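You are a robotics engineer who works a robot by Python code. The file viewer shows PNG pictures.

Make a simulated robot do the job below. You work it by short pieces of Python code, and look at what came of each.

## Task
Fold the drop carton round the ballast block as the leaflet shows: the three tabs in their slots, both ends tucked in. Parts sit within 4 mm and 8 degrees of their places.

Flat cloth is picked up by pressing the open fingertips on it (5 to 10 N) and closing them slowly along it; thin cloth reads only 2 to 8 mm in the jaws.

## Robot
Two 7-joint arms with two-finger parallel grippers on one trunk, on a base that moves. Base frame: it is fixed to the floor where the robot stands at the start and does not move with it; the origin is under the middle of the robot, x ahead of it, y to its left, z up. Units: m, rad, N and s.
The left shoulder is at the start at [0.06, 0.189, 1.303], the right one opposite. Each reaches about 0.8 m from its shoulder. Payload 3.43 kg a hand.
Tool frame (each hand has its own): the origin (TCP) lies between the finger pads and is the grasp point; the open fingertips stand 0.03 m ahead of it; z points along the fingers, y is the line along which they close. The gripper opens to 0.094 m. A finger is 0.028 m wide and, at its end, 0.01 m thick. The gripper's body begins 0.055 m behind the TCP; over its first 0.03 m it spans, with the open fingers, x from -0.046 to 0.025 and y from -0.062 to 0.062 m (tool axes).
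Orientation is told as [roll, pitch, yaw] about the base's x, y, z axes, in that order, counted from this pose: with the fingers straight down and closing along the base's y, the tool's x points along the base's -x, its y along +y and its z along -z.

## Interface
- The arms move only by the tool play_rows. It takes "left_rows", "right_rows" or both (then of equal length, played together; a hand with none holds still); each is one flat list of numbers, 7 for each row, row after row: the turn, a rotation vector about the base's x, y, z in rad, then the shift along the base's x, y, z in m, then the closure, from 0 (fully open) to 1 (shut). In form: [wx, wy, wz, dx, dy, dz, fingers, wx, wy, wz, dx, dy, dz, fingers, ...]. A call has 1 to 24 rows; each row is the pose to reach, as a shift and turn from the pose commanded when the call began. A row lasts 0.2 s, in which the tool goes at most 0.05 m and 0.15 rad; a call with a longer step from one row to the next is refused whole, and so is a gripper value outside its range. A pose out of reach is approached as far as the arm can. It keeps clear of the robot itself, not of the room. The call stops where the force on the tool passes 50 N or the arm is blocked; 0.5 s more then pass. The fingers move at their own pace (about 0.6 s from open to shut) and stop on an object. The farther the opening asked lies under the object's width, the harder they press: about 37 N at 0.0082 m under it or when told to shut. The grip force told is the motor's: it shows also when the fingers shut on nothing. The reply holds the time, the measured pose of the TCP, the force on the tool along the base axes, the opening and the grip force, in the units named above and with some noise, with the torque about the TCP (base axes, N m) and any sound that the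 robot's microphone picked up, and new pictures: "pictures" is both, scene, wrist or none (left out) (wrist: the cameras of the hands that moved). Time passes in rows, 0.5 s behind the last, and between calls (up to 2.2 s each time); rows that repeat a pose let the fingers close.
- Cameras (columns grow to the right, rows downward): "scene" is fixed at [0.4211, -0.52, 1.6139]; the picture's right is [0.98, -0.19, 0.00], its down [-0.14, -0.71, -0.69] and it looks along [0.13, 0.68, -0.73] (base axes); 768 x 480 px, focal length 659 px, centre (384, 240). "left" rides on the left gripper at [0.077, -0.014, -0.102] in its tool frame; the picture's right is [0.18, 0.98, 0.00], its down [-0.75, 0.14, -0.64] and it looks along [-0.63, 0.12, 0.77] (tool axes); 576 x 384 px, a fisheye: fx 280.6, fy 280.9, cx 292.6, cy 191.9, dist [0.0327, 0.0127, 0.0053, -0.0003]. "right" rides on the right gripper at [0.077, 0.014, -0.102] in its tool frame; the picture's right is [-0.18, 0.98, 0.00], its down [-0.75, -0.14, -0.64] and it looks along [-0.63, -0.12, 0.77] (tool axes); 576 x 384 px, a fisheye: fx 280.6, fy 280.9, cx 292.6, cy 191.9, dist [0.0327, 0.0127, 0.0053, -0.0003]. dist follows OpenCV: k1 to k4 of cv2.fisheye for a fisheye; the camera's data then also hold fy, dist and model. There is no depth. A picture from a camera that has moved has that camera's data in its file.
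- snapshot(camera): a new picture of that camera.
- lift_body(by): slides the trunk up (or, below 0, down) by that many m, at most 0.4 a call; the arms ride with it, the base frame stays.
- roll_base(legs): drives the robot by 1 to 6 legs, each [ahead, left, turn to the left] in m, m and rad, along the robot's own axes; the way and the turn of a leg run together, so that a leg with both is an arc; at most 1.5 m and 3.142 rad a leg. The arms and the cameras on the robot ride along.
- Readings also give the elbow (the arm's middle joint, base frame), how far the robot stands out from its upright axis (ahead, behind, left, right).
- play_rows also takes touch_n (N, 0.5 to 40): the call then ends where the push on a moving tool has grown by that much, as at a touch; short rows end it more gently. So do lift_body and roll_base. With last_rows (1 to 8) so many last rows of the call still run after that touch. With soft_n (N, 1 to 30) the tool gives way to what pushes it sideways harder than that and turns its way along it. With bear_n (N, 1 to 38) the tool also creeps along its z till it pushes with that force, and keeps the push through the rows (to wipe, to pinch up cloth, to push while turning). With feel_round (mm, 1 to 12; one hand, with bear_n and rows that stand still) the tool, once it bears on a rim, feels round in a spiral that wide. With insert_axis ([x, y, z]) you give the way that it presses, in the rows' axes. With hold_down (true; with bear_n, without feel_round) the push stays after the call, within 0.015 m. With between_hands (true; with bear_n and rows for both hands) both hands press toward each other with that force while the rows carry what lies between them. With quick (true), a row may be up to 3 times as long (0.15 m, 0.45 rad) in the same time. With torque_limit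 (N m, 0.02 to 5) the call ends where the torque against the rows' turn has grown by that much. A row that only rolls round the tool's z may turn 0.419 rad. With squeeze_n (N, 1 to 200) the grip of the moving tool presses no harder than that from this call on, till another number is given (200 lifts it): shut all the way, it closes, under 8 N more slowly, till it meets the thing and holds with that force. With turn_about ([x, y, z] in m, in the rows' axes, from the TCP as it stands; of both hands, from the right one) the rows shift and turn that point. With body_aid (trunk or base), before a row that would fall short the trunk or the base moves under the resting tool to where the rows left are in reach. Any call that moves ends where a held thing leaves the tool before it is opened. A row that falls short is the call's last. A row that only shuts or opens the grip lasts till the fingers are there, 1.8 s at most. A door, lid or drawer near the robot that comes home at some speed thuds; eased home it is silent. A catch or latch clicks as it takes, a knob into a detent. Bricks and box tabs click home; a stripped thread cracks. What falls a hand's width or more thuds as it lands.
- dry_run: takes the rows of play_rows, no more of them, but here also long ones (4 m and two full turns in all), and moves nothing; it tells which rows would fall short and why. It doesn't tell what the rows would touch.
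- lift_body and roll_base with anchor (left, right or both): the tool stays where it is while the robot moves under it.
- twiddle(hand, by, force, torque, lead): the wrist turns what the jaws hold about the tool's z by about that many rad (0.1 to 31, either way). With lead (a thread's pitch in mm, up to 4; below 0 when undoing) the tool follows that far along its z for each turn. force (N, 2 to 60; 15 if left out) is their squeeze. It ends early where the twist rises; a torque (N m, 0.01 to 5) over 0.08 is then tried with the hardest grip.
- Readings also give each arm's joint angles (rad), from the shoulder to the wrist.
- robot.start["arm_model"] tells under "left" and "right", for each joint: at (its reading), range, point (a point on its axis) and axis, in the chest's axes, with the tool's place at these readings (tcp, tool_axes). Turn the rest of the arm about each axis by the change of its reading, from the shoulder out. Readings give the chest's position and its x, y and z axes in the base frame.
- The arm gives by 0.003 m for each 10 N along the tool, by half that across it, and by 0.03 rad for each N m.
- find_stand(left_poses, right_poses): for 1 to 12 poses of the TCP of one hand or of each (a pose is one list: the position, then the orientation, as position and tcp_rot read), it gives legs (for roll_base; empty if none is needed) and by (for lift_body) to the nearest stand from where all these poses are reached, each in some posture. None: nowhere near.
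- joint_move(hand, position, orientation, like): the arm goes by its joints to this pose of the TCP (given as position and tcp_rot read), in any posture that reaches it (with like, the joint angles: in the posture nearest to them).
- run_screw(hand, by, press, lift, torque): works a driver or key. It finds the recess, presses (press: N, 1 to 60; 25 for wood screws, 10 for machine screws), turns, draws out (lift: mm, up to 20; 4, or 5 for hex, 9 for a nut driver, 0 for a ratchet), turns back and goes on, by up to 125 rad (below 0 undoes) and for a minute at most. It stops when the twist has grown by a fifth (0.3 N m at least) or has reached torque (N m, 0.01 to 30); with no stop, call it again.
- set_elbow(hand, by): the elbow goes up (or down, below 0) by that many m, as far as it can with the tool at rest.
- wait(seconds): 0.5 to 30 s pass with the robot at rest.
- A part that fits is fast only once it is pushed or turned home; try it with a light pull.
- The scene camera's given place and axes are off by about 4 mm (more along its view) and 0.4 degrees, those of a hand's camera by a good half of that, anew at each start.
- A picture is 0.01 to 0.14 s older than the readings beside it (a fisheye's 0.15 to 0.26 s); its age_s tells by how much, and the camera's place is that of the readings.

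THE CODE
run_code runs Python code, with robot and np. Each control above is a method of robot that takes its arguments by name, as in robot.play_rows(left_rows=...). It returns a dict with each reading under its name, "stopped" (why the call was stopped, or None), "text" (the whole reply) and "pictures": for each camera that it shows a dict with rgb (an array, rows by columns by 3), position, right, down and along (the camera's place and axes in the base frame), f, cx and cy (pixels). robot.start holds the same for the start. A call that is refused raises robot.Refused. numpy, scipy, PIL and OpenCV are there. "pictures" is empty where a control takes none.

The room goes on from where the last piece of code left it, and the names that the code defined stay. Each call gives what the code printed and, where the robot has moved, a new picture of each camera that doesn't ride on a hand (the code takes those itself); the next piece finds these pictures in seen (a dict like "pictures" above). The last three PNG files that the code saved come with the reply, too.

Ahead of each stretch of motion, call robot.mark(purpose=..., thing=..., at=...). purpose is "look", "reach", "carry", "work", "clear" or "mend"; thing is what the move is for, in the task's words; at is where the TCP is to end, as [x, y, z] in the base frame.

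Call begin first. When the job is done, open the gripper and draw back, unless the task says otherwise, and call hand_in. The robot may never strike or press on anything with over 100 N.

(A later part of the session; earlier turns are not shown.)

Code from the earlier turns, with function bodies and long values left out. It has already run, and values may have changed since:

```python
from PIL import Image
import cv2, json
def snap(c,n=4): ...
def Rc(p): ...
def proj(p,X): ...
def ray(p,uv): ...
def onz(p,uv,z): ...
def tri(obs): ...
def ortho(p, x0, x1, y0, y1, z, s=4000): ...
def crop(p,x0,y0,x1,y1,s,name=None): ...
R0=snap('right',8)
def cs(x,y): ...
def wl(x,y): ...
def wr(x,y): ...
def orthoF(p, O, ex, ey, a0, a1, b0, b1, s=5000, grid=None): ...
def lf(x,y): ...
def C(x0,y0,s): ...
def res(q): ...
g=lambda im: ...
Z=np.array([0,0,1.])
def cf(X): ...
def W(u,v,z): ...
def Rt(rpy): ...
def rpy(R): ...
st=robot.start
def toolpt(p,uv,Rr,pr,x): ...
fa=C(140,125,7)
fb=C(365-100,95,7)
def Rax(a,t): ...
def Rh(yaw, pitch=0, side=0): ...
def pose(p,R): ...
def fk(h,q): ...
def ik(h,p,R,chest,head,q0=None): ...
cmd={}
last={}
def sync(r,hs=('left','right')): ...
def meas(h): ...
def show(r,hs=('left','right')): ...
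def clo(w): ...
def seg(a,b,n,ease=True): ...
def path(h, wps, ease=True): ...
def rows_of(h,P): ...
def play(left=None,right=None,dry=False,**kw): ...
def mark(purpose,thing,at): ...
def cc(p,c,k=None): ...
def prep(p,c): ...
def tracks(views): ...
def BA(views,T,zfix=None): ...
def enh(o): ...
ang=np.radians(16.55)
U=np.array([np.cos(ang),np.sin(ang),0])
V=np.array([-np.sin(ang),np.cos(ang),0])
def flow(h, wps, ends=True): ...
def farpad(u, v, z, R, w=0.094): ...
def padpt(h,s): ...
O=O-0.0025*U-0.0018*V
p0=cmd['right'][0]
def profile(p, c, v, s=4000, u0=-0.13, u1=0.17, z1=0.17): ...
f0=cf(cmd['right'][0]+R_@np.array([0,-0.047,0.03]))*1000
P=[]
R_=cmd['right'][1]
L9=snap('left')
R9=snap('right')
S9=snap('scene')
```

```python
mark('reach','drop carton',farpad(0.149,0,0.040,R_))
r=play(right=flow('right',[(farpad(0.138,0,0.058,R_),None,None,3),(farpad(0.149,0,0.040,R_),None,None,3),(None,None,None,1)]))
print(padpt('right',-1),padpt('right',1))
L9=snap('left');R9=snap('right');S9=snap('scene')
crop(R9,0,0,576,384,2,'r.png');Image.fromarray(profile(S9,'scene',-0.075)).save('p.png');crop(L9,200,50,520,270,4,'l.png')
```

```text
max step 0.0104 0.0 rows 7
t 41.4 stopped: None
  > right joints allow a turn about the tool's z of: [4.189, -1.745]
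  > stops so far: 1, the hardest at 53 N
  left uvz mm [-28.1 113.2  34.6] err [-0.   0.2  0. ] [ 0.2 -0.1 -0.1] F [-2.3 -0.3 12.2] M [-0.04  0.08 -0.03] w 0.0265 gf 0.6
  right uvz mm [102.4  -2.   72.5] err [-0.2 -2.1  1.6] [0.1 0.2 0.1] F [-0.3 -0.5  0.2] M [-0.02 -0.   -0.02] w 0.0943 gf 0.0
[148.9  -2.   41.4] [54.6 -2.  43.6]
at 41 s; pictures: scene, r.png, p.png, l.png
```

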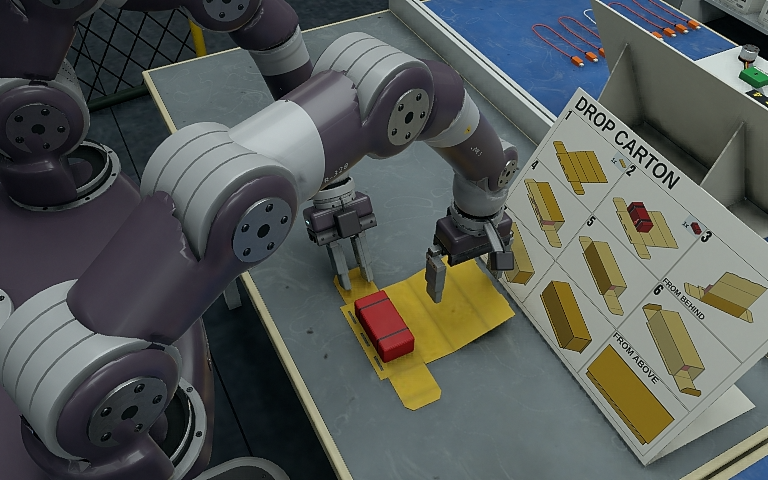

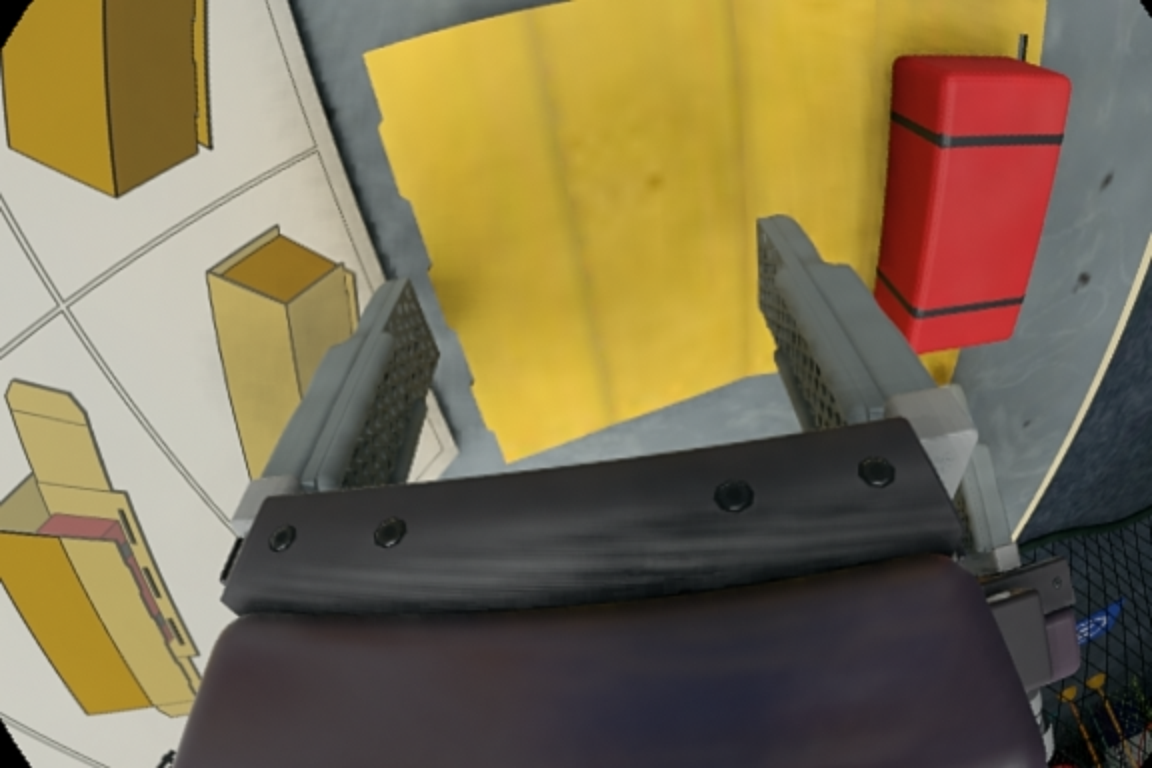

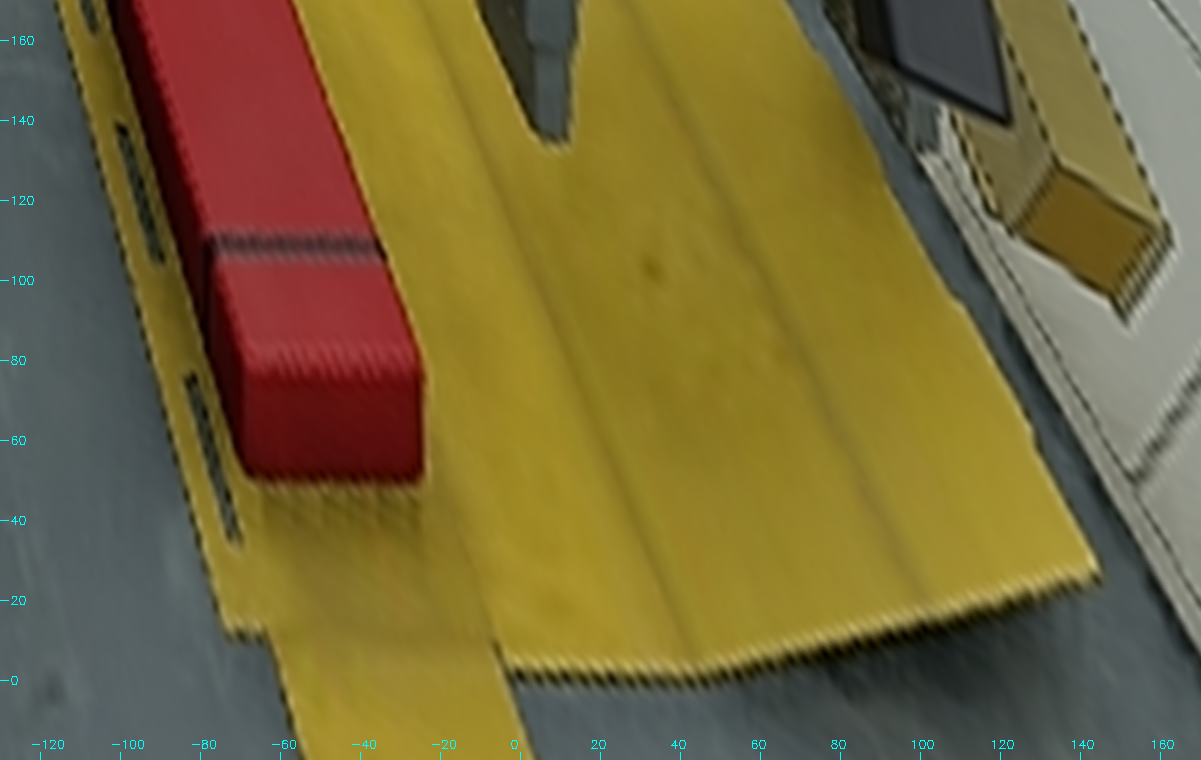

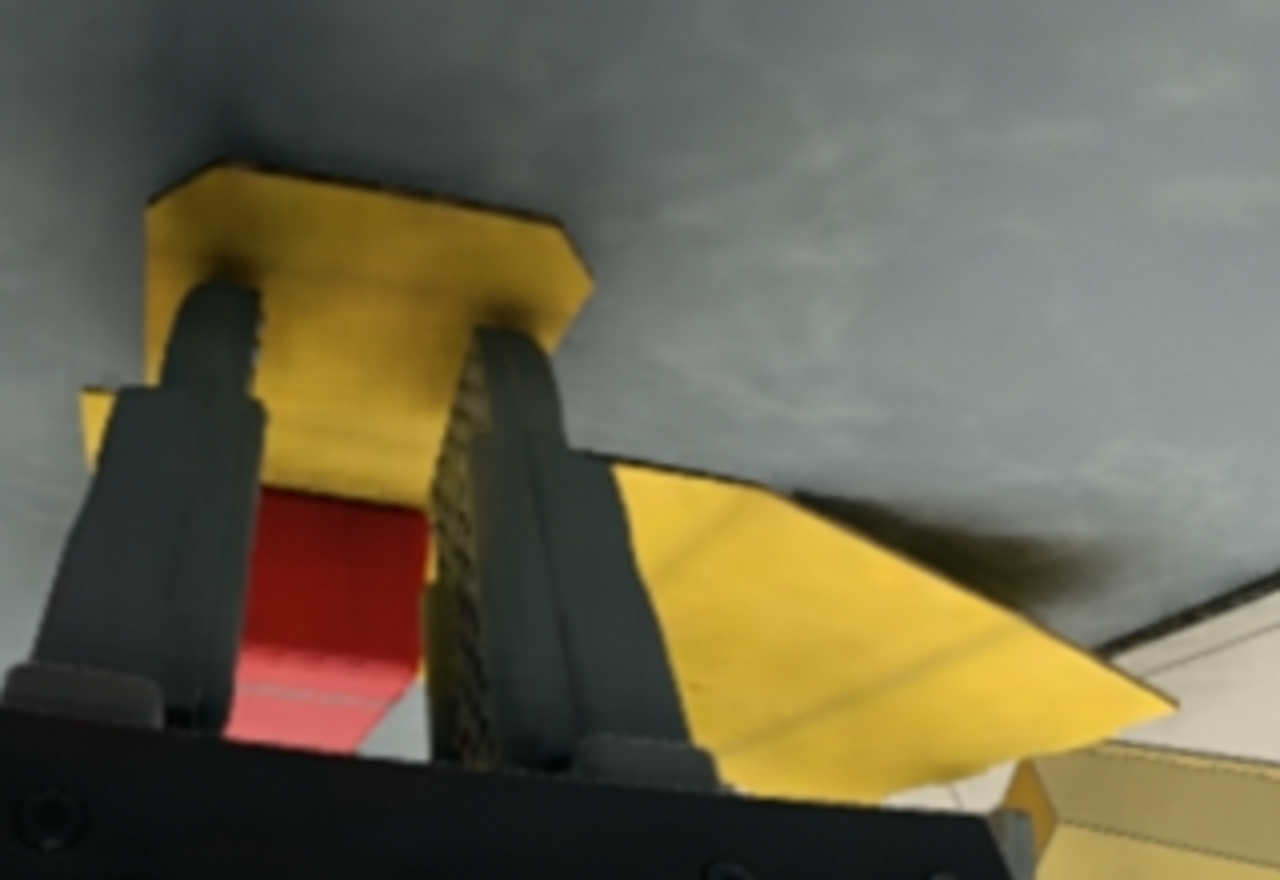

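```python
def onv(p,c,uv,v):
    p=cc(p,c);d=ray(p,uv);o=p['position'];t=(v-(o-O)@V)/(d@V);return (cf(o+t*d)*1000).round(1)
for q,v in [((428,268),-0.011),((363,52),-0.075),((505,462),0.075),((377,124),-0.056)]: print(onv(R9,'right',wl(*q),v))
print(tri([(cc(R9,'right'),wl(505,462)),(cc(L9,'left'),(200+1180/4-.5,50+706/4-.5))]));
X,e=tri([(cc(R9,'right'),wl(505,462)),(cc(L9,'left'),(200+1180/4-.5,50+706/4-.5))]);print(cf(X))
Image.fromarray(orthoF(cc(R9,'right'),W(0,0,.002),U,V,-0.08,0.06,-0.1,0.1,6000)).save('o.png')
LL=[47.0,59.3,46.3]
def chain(th,u0=-1.0,z0=1.0):
    a=np.radians(np.cumsum(th));P=[np.array([u0,z0])]
    for l,x in zip(LL,a): P.append(P[-1]+l*np.array([np.cos(x),np.sin(x)]))
    return np.array(P),a
def outer(th,i,s):
    P,a=chain(th);d=np.array([np.cos(a[i]),np.sin(a[i])]);return P[i]+s*d+1.0*np.array([d[1],-d[0]])
print(chain([0,14,0])[0])
```

```text
[149.8 -11.   23.8]
[187.5 -75.  -88.6]
[149.7  75.   25.6]
[152.2 -56.   16.4]
(array([0.67706244, 0.14939196, 0.85114852]), [array([-0.4,  0.8]), array([-0.6, -0.5])])
[0.14808824 0.06994114 0.03114852]
[[ -1.           1.        ]
 [ 46.           1.        ]
 [103.53853657  15.34596841]
 [148.46322869  26.54695218]]
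at 41 s; pictures: o.png
```

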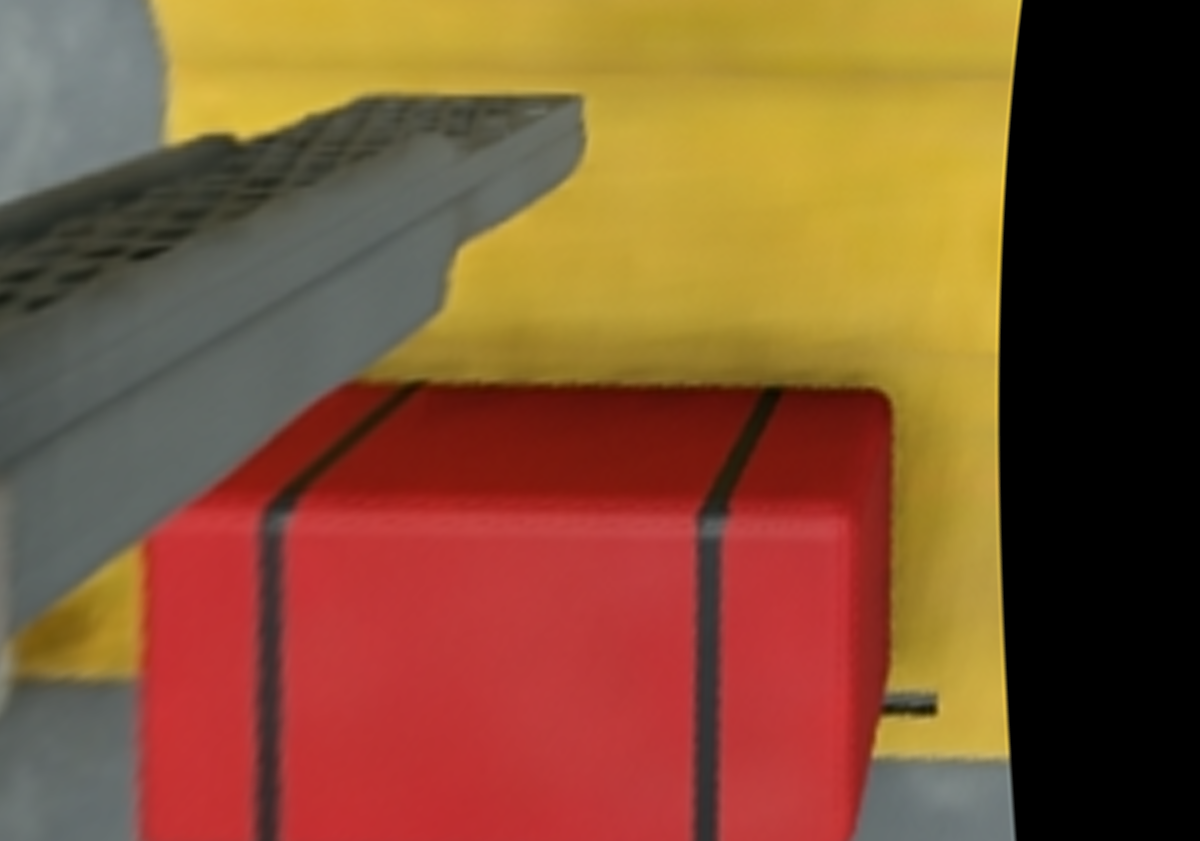

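```python
R_=Rh(90,1.5);vv=-0.002
def fp(uz,v=vv,R=None,w=0.094): return farpad(uz[0]/1000,v,uz[1]/1000,R_ if R is None else R,w)
mark('reach','drop carton',fp((151,7)))
r=play(right=flow('right',[(fp((156,34)),R_,None,2),(fp((156,10)),R_,None,3),(fp((152,6)),R_,None,2)]))
print(padpt('right',-1),padpt('right',1))
d=22.0
P=[]
for th in [(0,14,0),(0.5,18,1),(2,23,2),(4,27,4),(7,32,5),(11,36,7),(16,40,8),(22,43,8),(29,44,8),(37,44,8)]:
    q=outer(th,2,46.3)-[0,d];P.append([fp(q),R_,0])
for th in [(45,43,7),(53,42,6),(61,42,6),(69,42,6),(76,42,6),(82,43,6),(87,45,6),(90,48,6),(90,48,6),(90,48,6)]:
    q=outer(th,2,46.3-d);P.append([fp(q),R_,0])
print([(cf(p[0])*1000).round()[[0,2]].tolist() for p in P])
mark('work','drop carton',P[-1][0])
r=play(right=P)
print(padpt('right',-1),padpt('right',1),last['right_joint angles'])
L9=snap('left');R9=snap('right');S9=snap('scene')
crop(R9,0,0,576,384,2,'r.png');Image.fromarray(profile(S9,'scene',-0.076)).save('p.png');crop(L9,200,50,520,270,4,'l.png')
```

```text
max step 0.01 0.004 rows 7
t 43.2 stopped: None
  > right joints allow a turn about the tool's z of: [4.189, -1.745]
  > stops so far: 1, the hardest at 53 N
  left uvz mm [-28.1 113.2  34.6] err [-0.   0.2  0. ] [ 0.2 -0.1 -0.1] F [-2.   0.5 11.7] M [-0.03  0.12 -0.03] w 0.0265 gf 0.4
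  right uvz mm [106.7  -2.1  37.6] err [ 0.9 -0.1  0.4] [ 0.3  0.3 -0.1] F [-0.9 -0.2 -0.2] M [-0.   -0.01 -0.02] w 0.0943 gf 0.1
[152.8  -2.1   6.1] [58.6 -1.9  9.1]
[[103.0, 35.0], [100.0, 44.0], [95.0, 57.0], [89.0, 70.0], [80.0, 85.0], [67.0, 99.0], [52.0, 114.0], [36.0, 126.0], [19.0, 135.0], [1.0, 143.0], [-13.0, 149.0], [-28.0, 153.0], [-45.0, 154.0], [-62.0, 154.0], [-76.0, 151.0], [-90.0, 146.0], [-102.0, 140.0], [-110.0, 134.0], [-110.0, 134.0], [-110.0, 134.0]]
t 47.8 stopped: None
  > right joints allow a turn about the tool's z of: [4.014, -1.92]
  > stops so far: 1, the hardest at 53 N
  left uvz mm [-28.1 113.2  34.6] err [-0.   0.2  0. ] [ 0.2 -0.1 -0.1] F [-0.9  0.3 11.7] M [-0.06  0.09 -0.08] w 0.0265 gf 0.4
  right uvz mm [-107.6   -2.6  133.5] err [ 2.7 -0.6 -0.5] [ 0.2  0.2 -0.1] F [-0.  -0.5  1.1] M [-0.03 -0.05 -0.04] w 0.0943 gf 0.0
[-61.4  -2.6 102.1] [-155.7   -2.4  104.9] [-0.564, 0.379, 0.529, 1.984, 0.068, 0.274, -1.086]
at 48 s; pictures: scene, r.png, p.png, l.png
```

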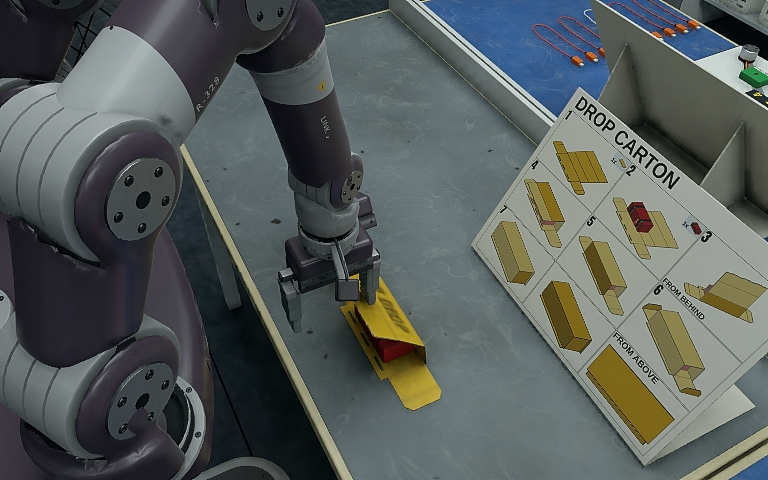

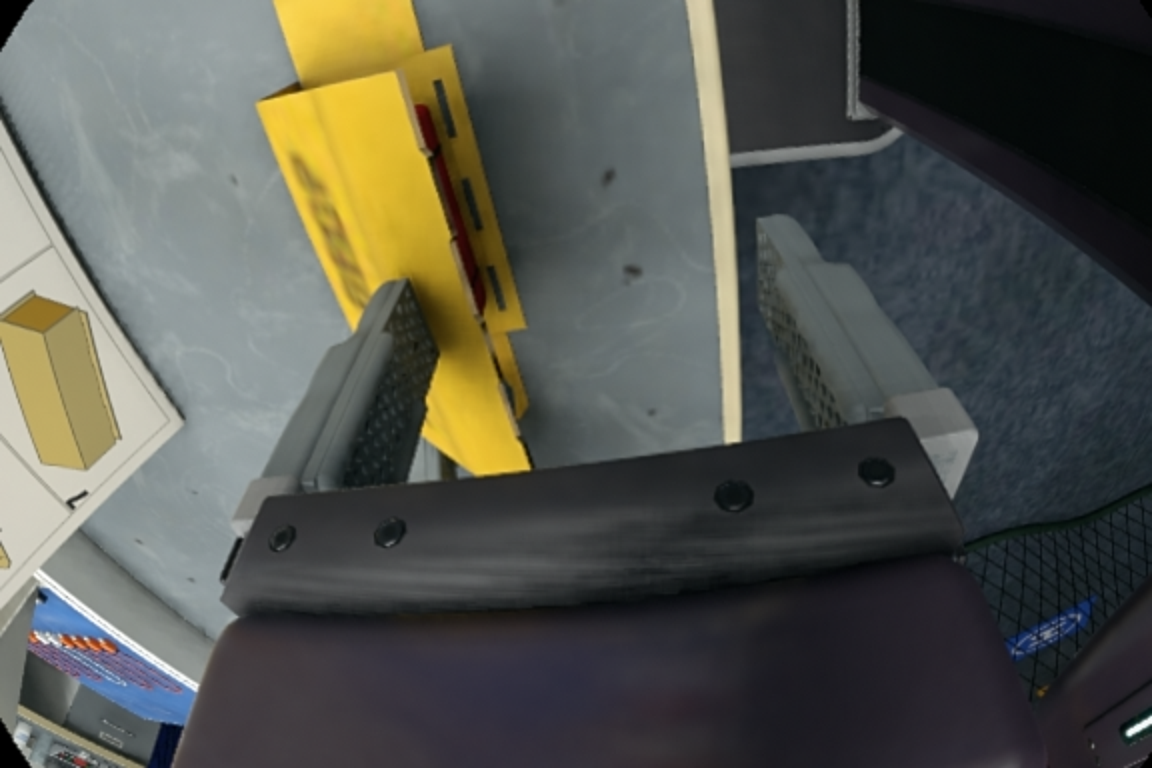

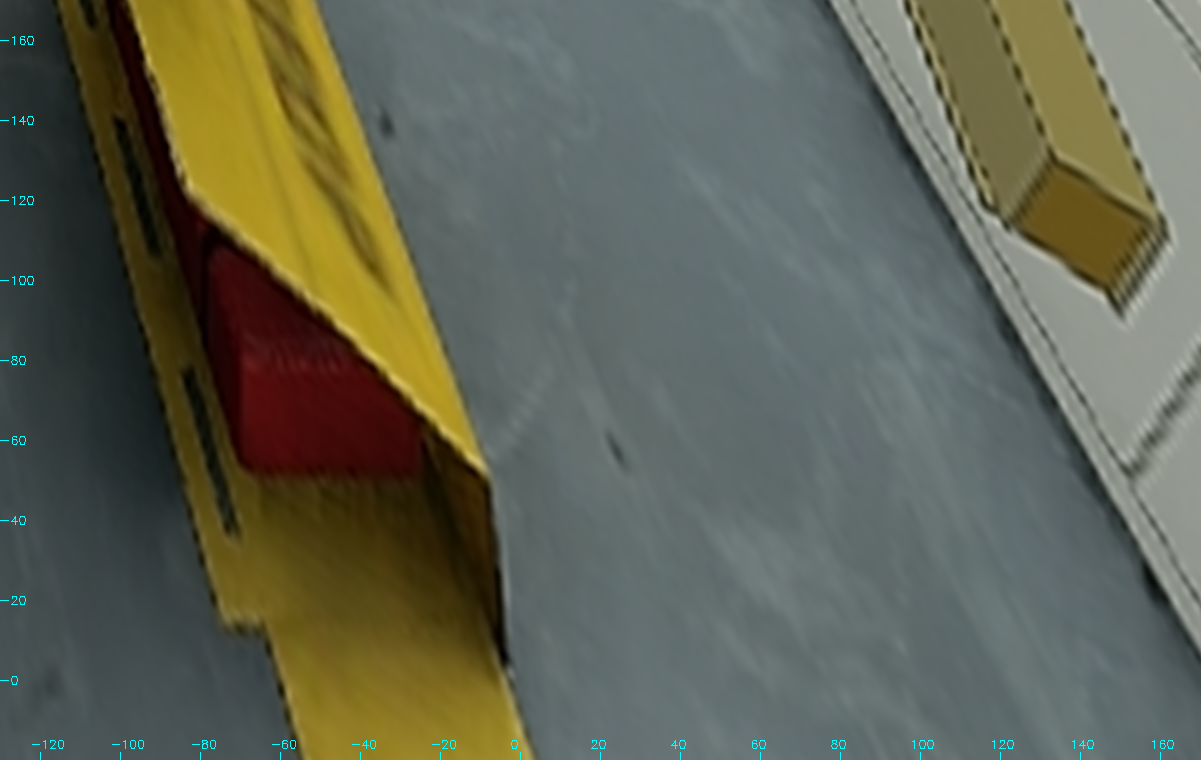

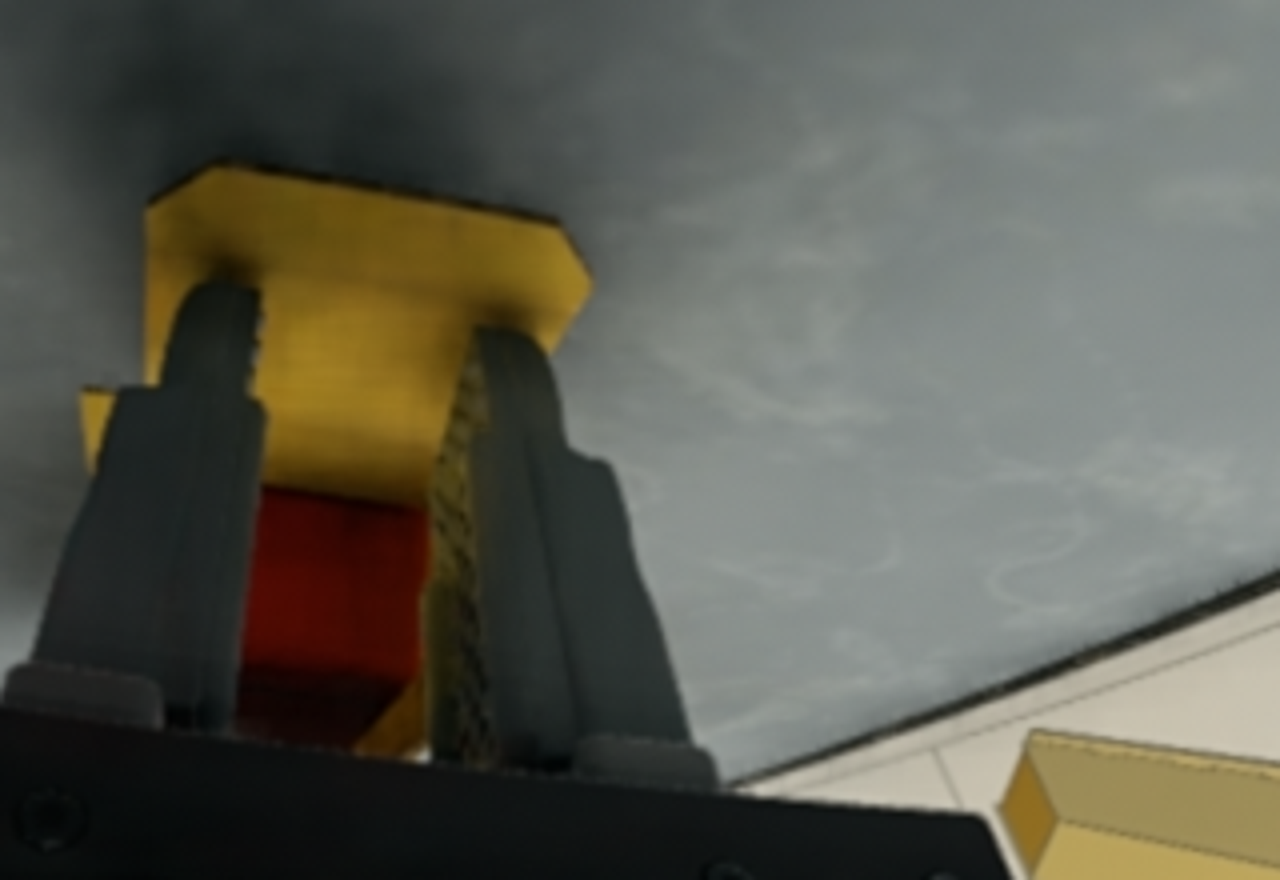

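```python
c2=np.array([-3,48.5]);P=[]
for al,rr in [(141,78),(147,73.5),(154,69),(161,64),(168,59.5),(175,56),(181,54),(186,53)]:
    a=np.radians(al);P.append([fp(c2+rr*np.array([np.cos(a),np.sin(a)])+[0,0.5]),R_,0])
P+=[[fp((-55,41.5)),R_,0]]*3
mark('work','drop carton',P[-1][0])
r=play(right=P)
print(padpt('right',-1),padpt('right',1),last['right_joint angles'])
L9=snap('left');R9=snap('right');S9=snap('scene')
crop(R9,0,0,576,384,2,'r.png');Image.fromarray(profile(S9,'scene',-0.077,6000,-0.13,0.05,0.12)).save('p.png');crop(L9,200,50,520,270,4,'l.png')
```

```text
t 50.1 stopped: None
  > right joints allow a turn about the tool's z of: [4.538, -1.92]
  > stops so far: 1, the hardest at 53 N
  left uvz mm [-28.1 113.2  34.7] err [-0.   0.2  0.1] [ 0.3 -0.1 -0.1] F [-0.9  0.9 11.6] M [-0.03  0.08 -0.07] w 0.0265 gf 0.5
  right uvz mm [-100.7   -2.3   72.5] err [ 0.5 -0.3 -0.2] [ 0.1  0.2 -0.2] F [-0.8 -2.3  1.4] M [-0.07 -0.07 -0.09] w 0.0942 gf 0.1
[-54.5  -2.4  41.1] [-148.6   -2.1   43.9] [-0.552, 0.559, 0.6, 1.857, 0.112, 0.15, -1.14]
at 50 s; pictures: scene, r.png, p.png, l.png
```

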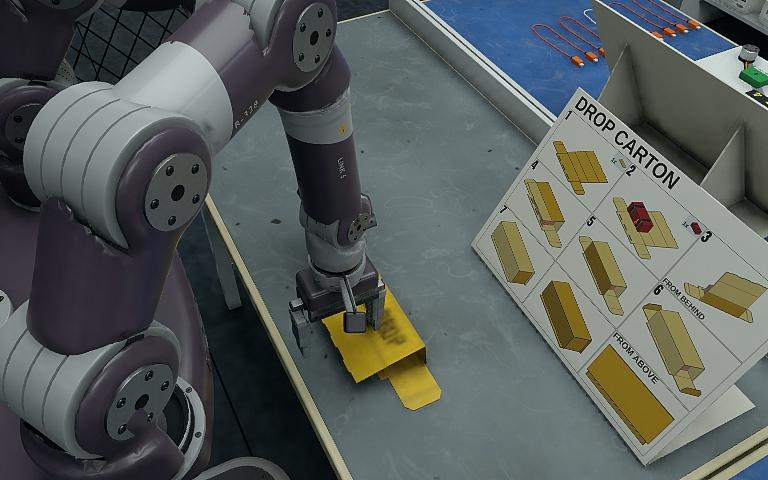

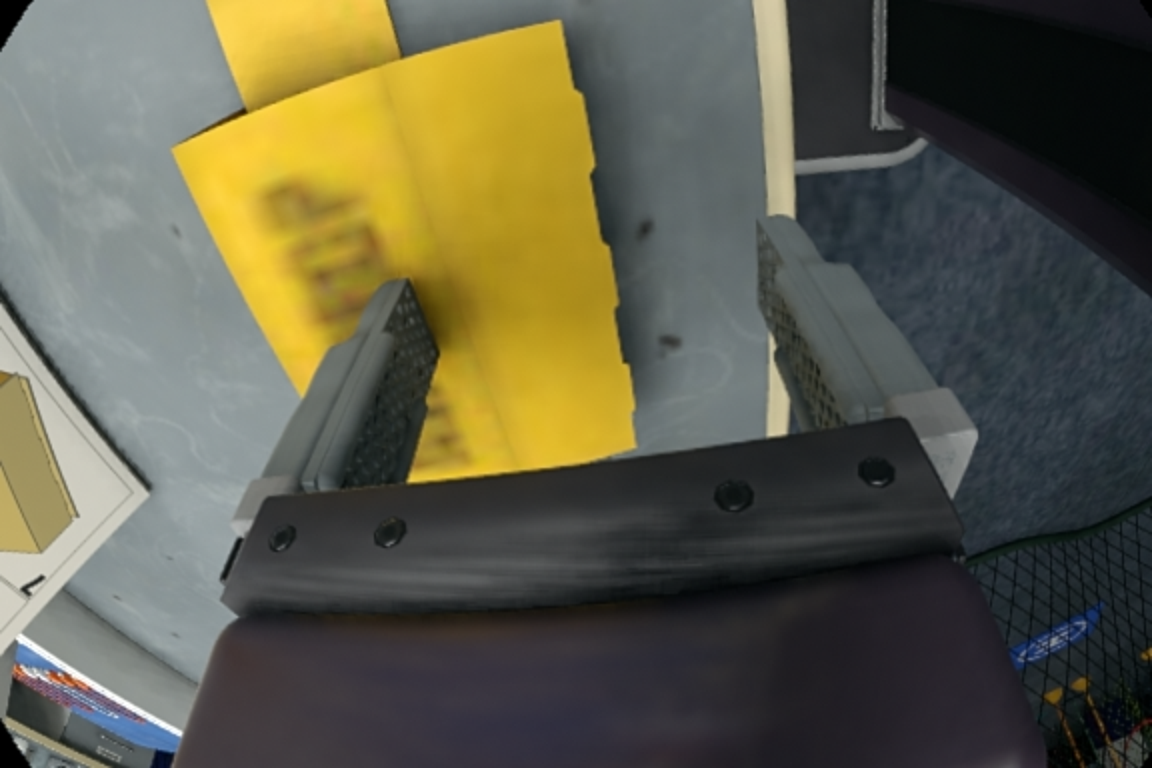

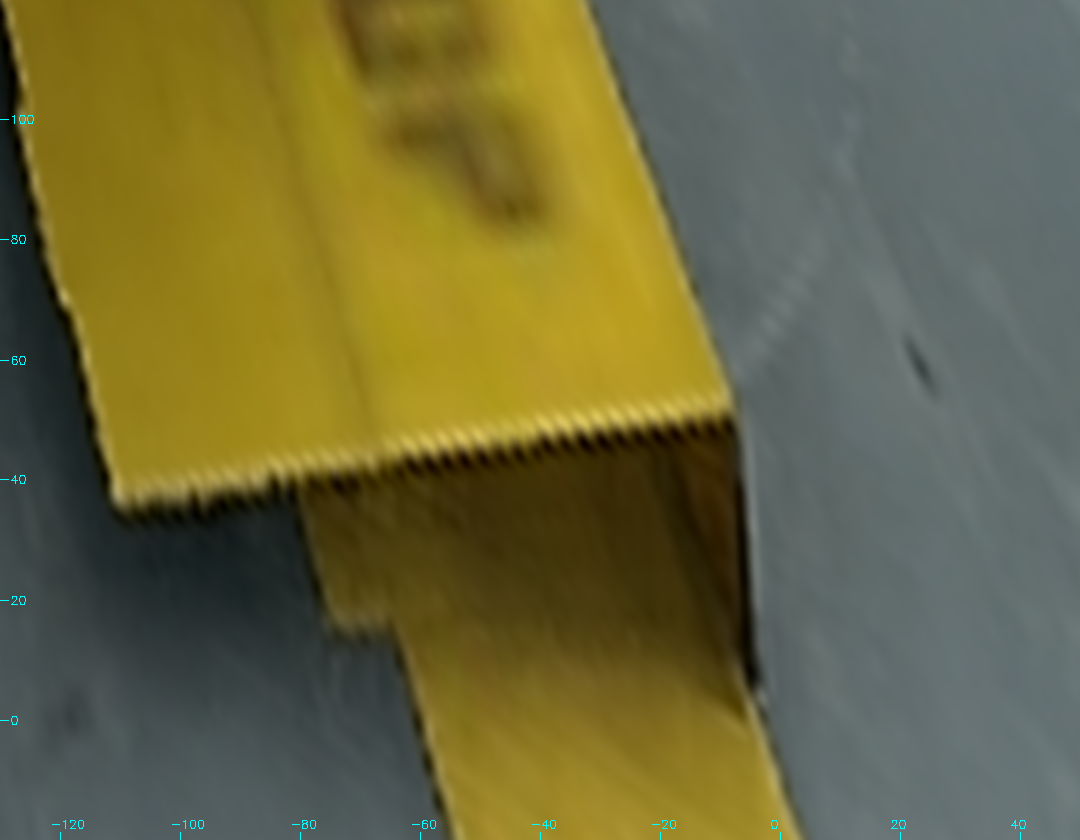

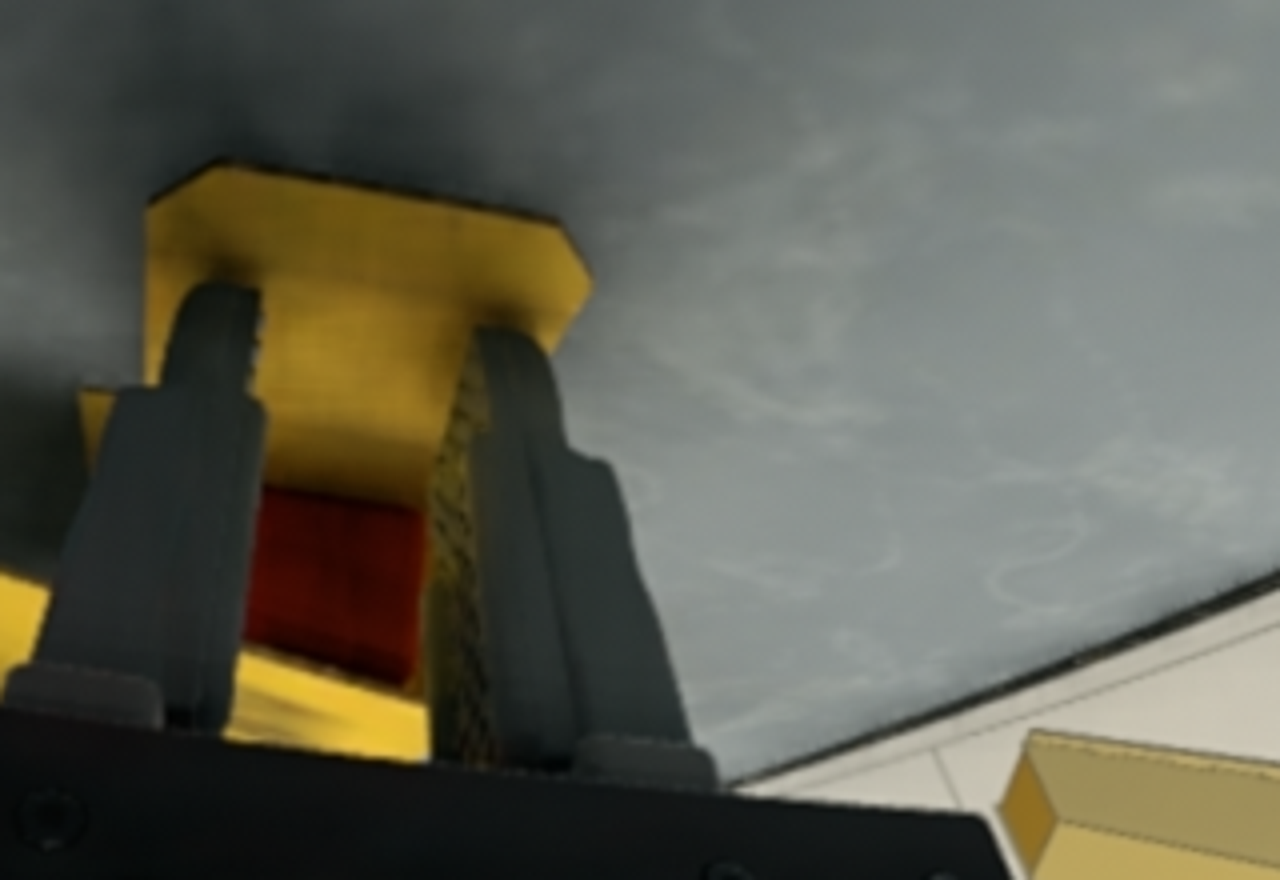

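```python
Rr=Rt(st['right_tcp_rot']);pr=np.array(st['right_position'])
print(toolpt(cc(R0,'right'),fb(797,100),Rr,pr,0.014),toolpt(cc(R0,'right'),fa(445,98),Rr,pr,0.014),toolpt(cc(R0,'right'),fb(802,400),Rr,pr,-0.014),toolpt(cc(R0,'right'),fa(558,365),Rr,pr,-0.014))
def grid(im,a1,b1,s,step=0.01):
    im=im.copy();h,w=im.shape[:2]
    for k in range(-40,41):
        y=int(round((a1-k*step)*s));x=int(round((b1-k*step)*s))
        if 0<=y<h: cv2.line(im,(0,y),(10,y),(0,255,255),1);cv2.putText(im,str(int(round(k*step*1000))),(12,y+4),0,0.4,(0,255,255))
        if 0<=x<w: cv2.line(im,(x,h-10),(x,h),(0,255,255),1);cv2.putText(im,str(int(round(k*step*1000))),(x-10,h-14),0,0.4,(0,255,255))
    return im
def top(p,c,z,u0=-0.09,u1=0.02,v0=-0.15,v1=0.15,s=5000): return grid(orthoF(cc(p,c),W(0,0,z),U,V,u0,u1,v0,v1,s),u1,v1,s)
Image.fromarray(np.vstack([top(S9,'scene',0.002),top(R9,'right',0.002),top(L9,'left',0.002)])).save('o.png')
Image.fromarray(top(R9,'right',0.049,-0.12,0.02,-0.1,0.1,7000)).save('o2.png')
```

```text
[0.014  0.0477 0.0301] [ 0.014  -0.0484  0.0309] [-0.014   0.048   0.0319] [-0.014  -0.0488  0.0321]
at 50 s; pictures: o.png, o2.png
```

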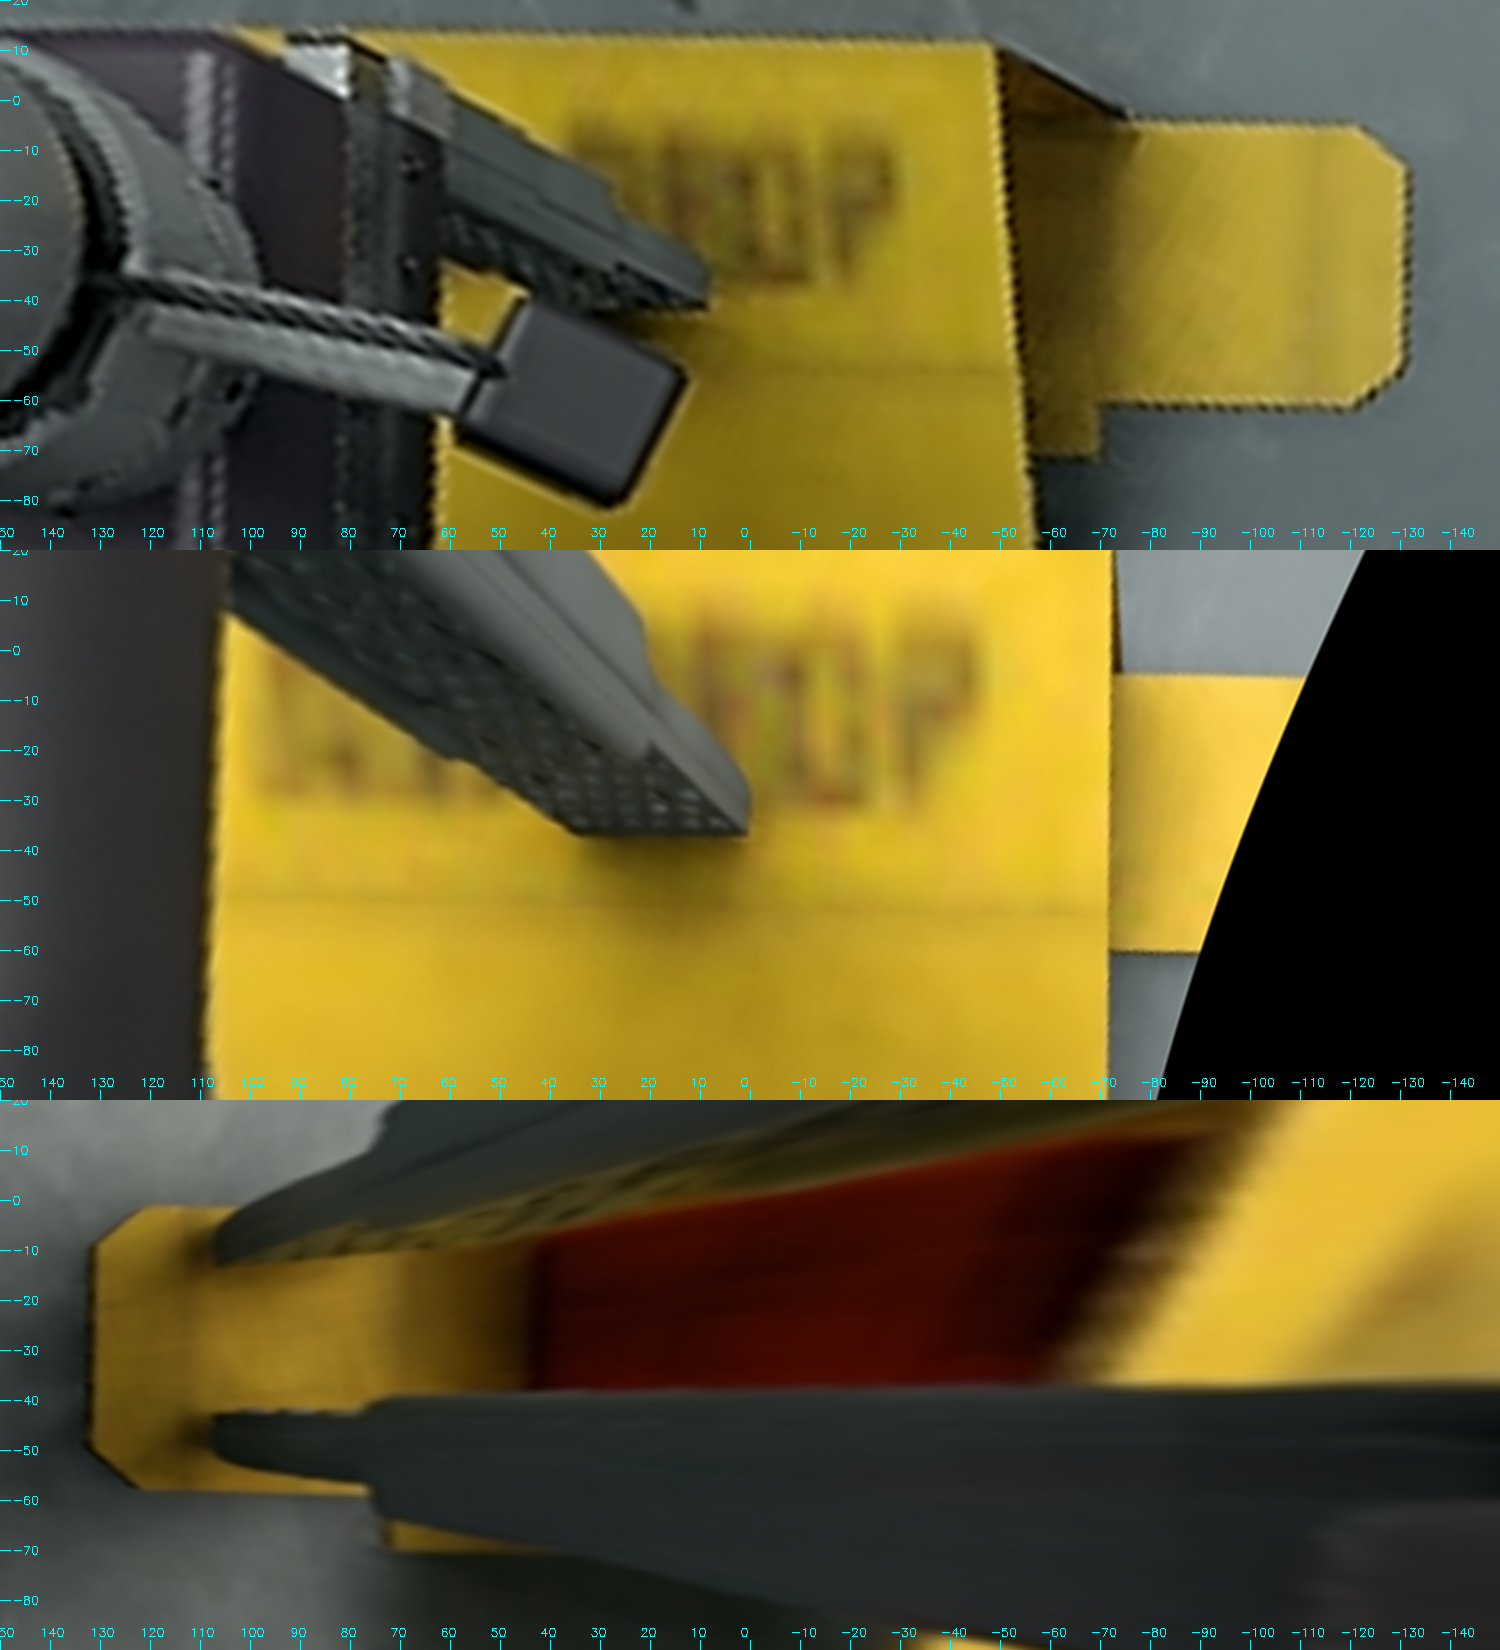

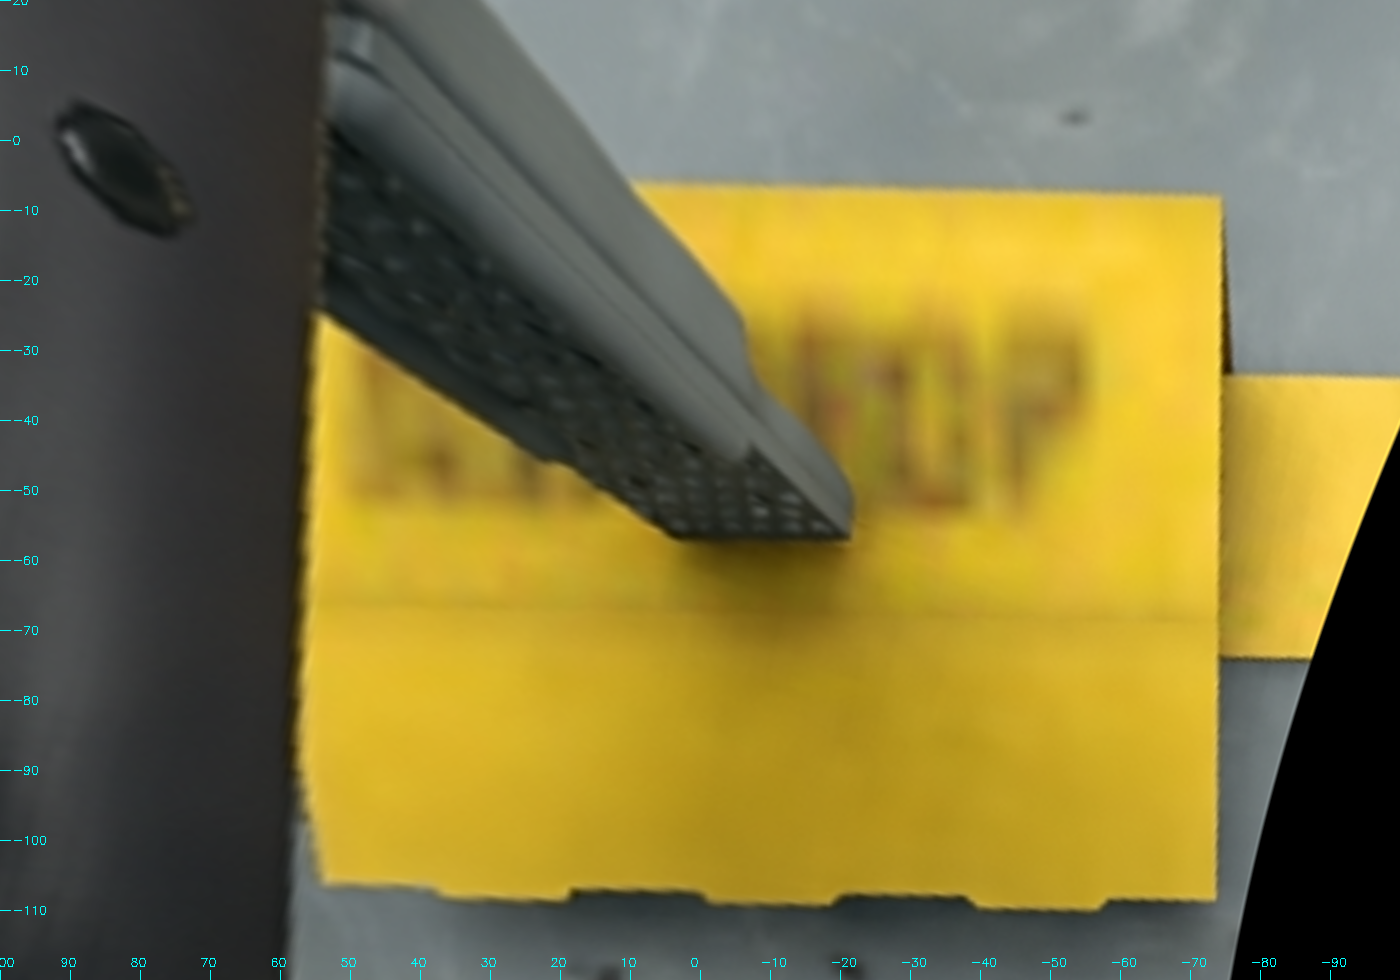

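```python
def reframe(du,dv,dang):
    global O,ang,U,V
    O=O+du*U+dv*V;ang+=np.radians(dang);U=np.array([np.cos(ang),np.sin(ang),0]);V=np.array([-np.sin(ang),np.cos(ang),0])
reframe(-0.0021,0,-1.0)
RS=Rh(90,0)
def st_(near,far,z,v=0,R=None): 
    R=RS if R is None else R
    return [W((near+far)/2000,v/1000,z/1000)-R@np.array([0,0,0.030]),R,clo((far-near)/1000)]
P=[st_(-128,-50,42.5,-2),st_(-105,-47,43,-1.5),st_(-84,-44,44,-1),st_(-84,-44,49,-0.5),st_(-84,-44,56),st_(-83,-29,57),st_(-82,-10,57),st_(-80,14,56),st_(-80,14,53),st_(-80,14,47),st_(-80,14,41),st_(-80,10,36),st_(-80,6,31),st_(-79,3,26),st_(-79,3,23),st_(-79,3,23),st_(-79,3,23)]
mark('work','drop carton',P[-1][0])
r=play(right=P)
print(padpt('right',-1),padpt('right',1),last['right_joint angles'])
L9=snap('left');R9=snap('right');S9=snap('scene')
crop(R9,0,0,576,384,2,'r.png');Image.fromarray(profile(S9,'scene',-0.075,6000,-0.13,0.05,0.12)).save('p.png');crop(L9,200,50,520,270,4,'l.png')
```

```text
t 53.6 stopped: None
  > right joints allow a turn about the tool's z of: [4.014, -1.92]
  > stops so far: 1, the hardest at 53 N
  left uvz mm [-28.  112.8  34.6] err [-0.   0.2  0. ] [ 0.2 -0.  -0.1] F [-0.  -0.9 11.9] M [-0.03  0.06 -0.06] w 0.0265 gf 0.4
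  right uvz mm [-36.7   0.7  53.4] err [1.3 0.7 0.4] [ 0.1  0.6 -0.2] F [0.6 0.3 5.2] M [-0.03  0.2   0.  ] w 0.0822 gf 0.2
[ 4.1  0.6 22.9] [-78.1   0.9  23.9] [-0.476, 0.717, 0.522, 1.663, 0.028, 0.248, -1.114]
at 54 s; pictures: scene, r.png, p.png, l.png
```

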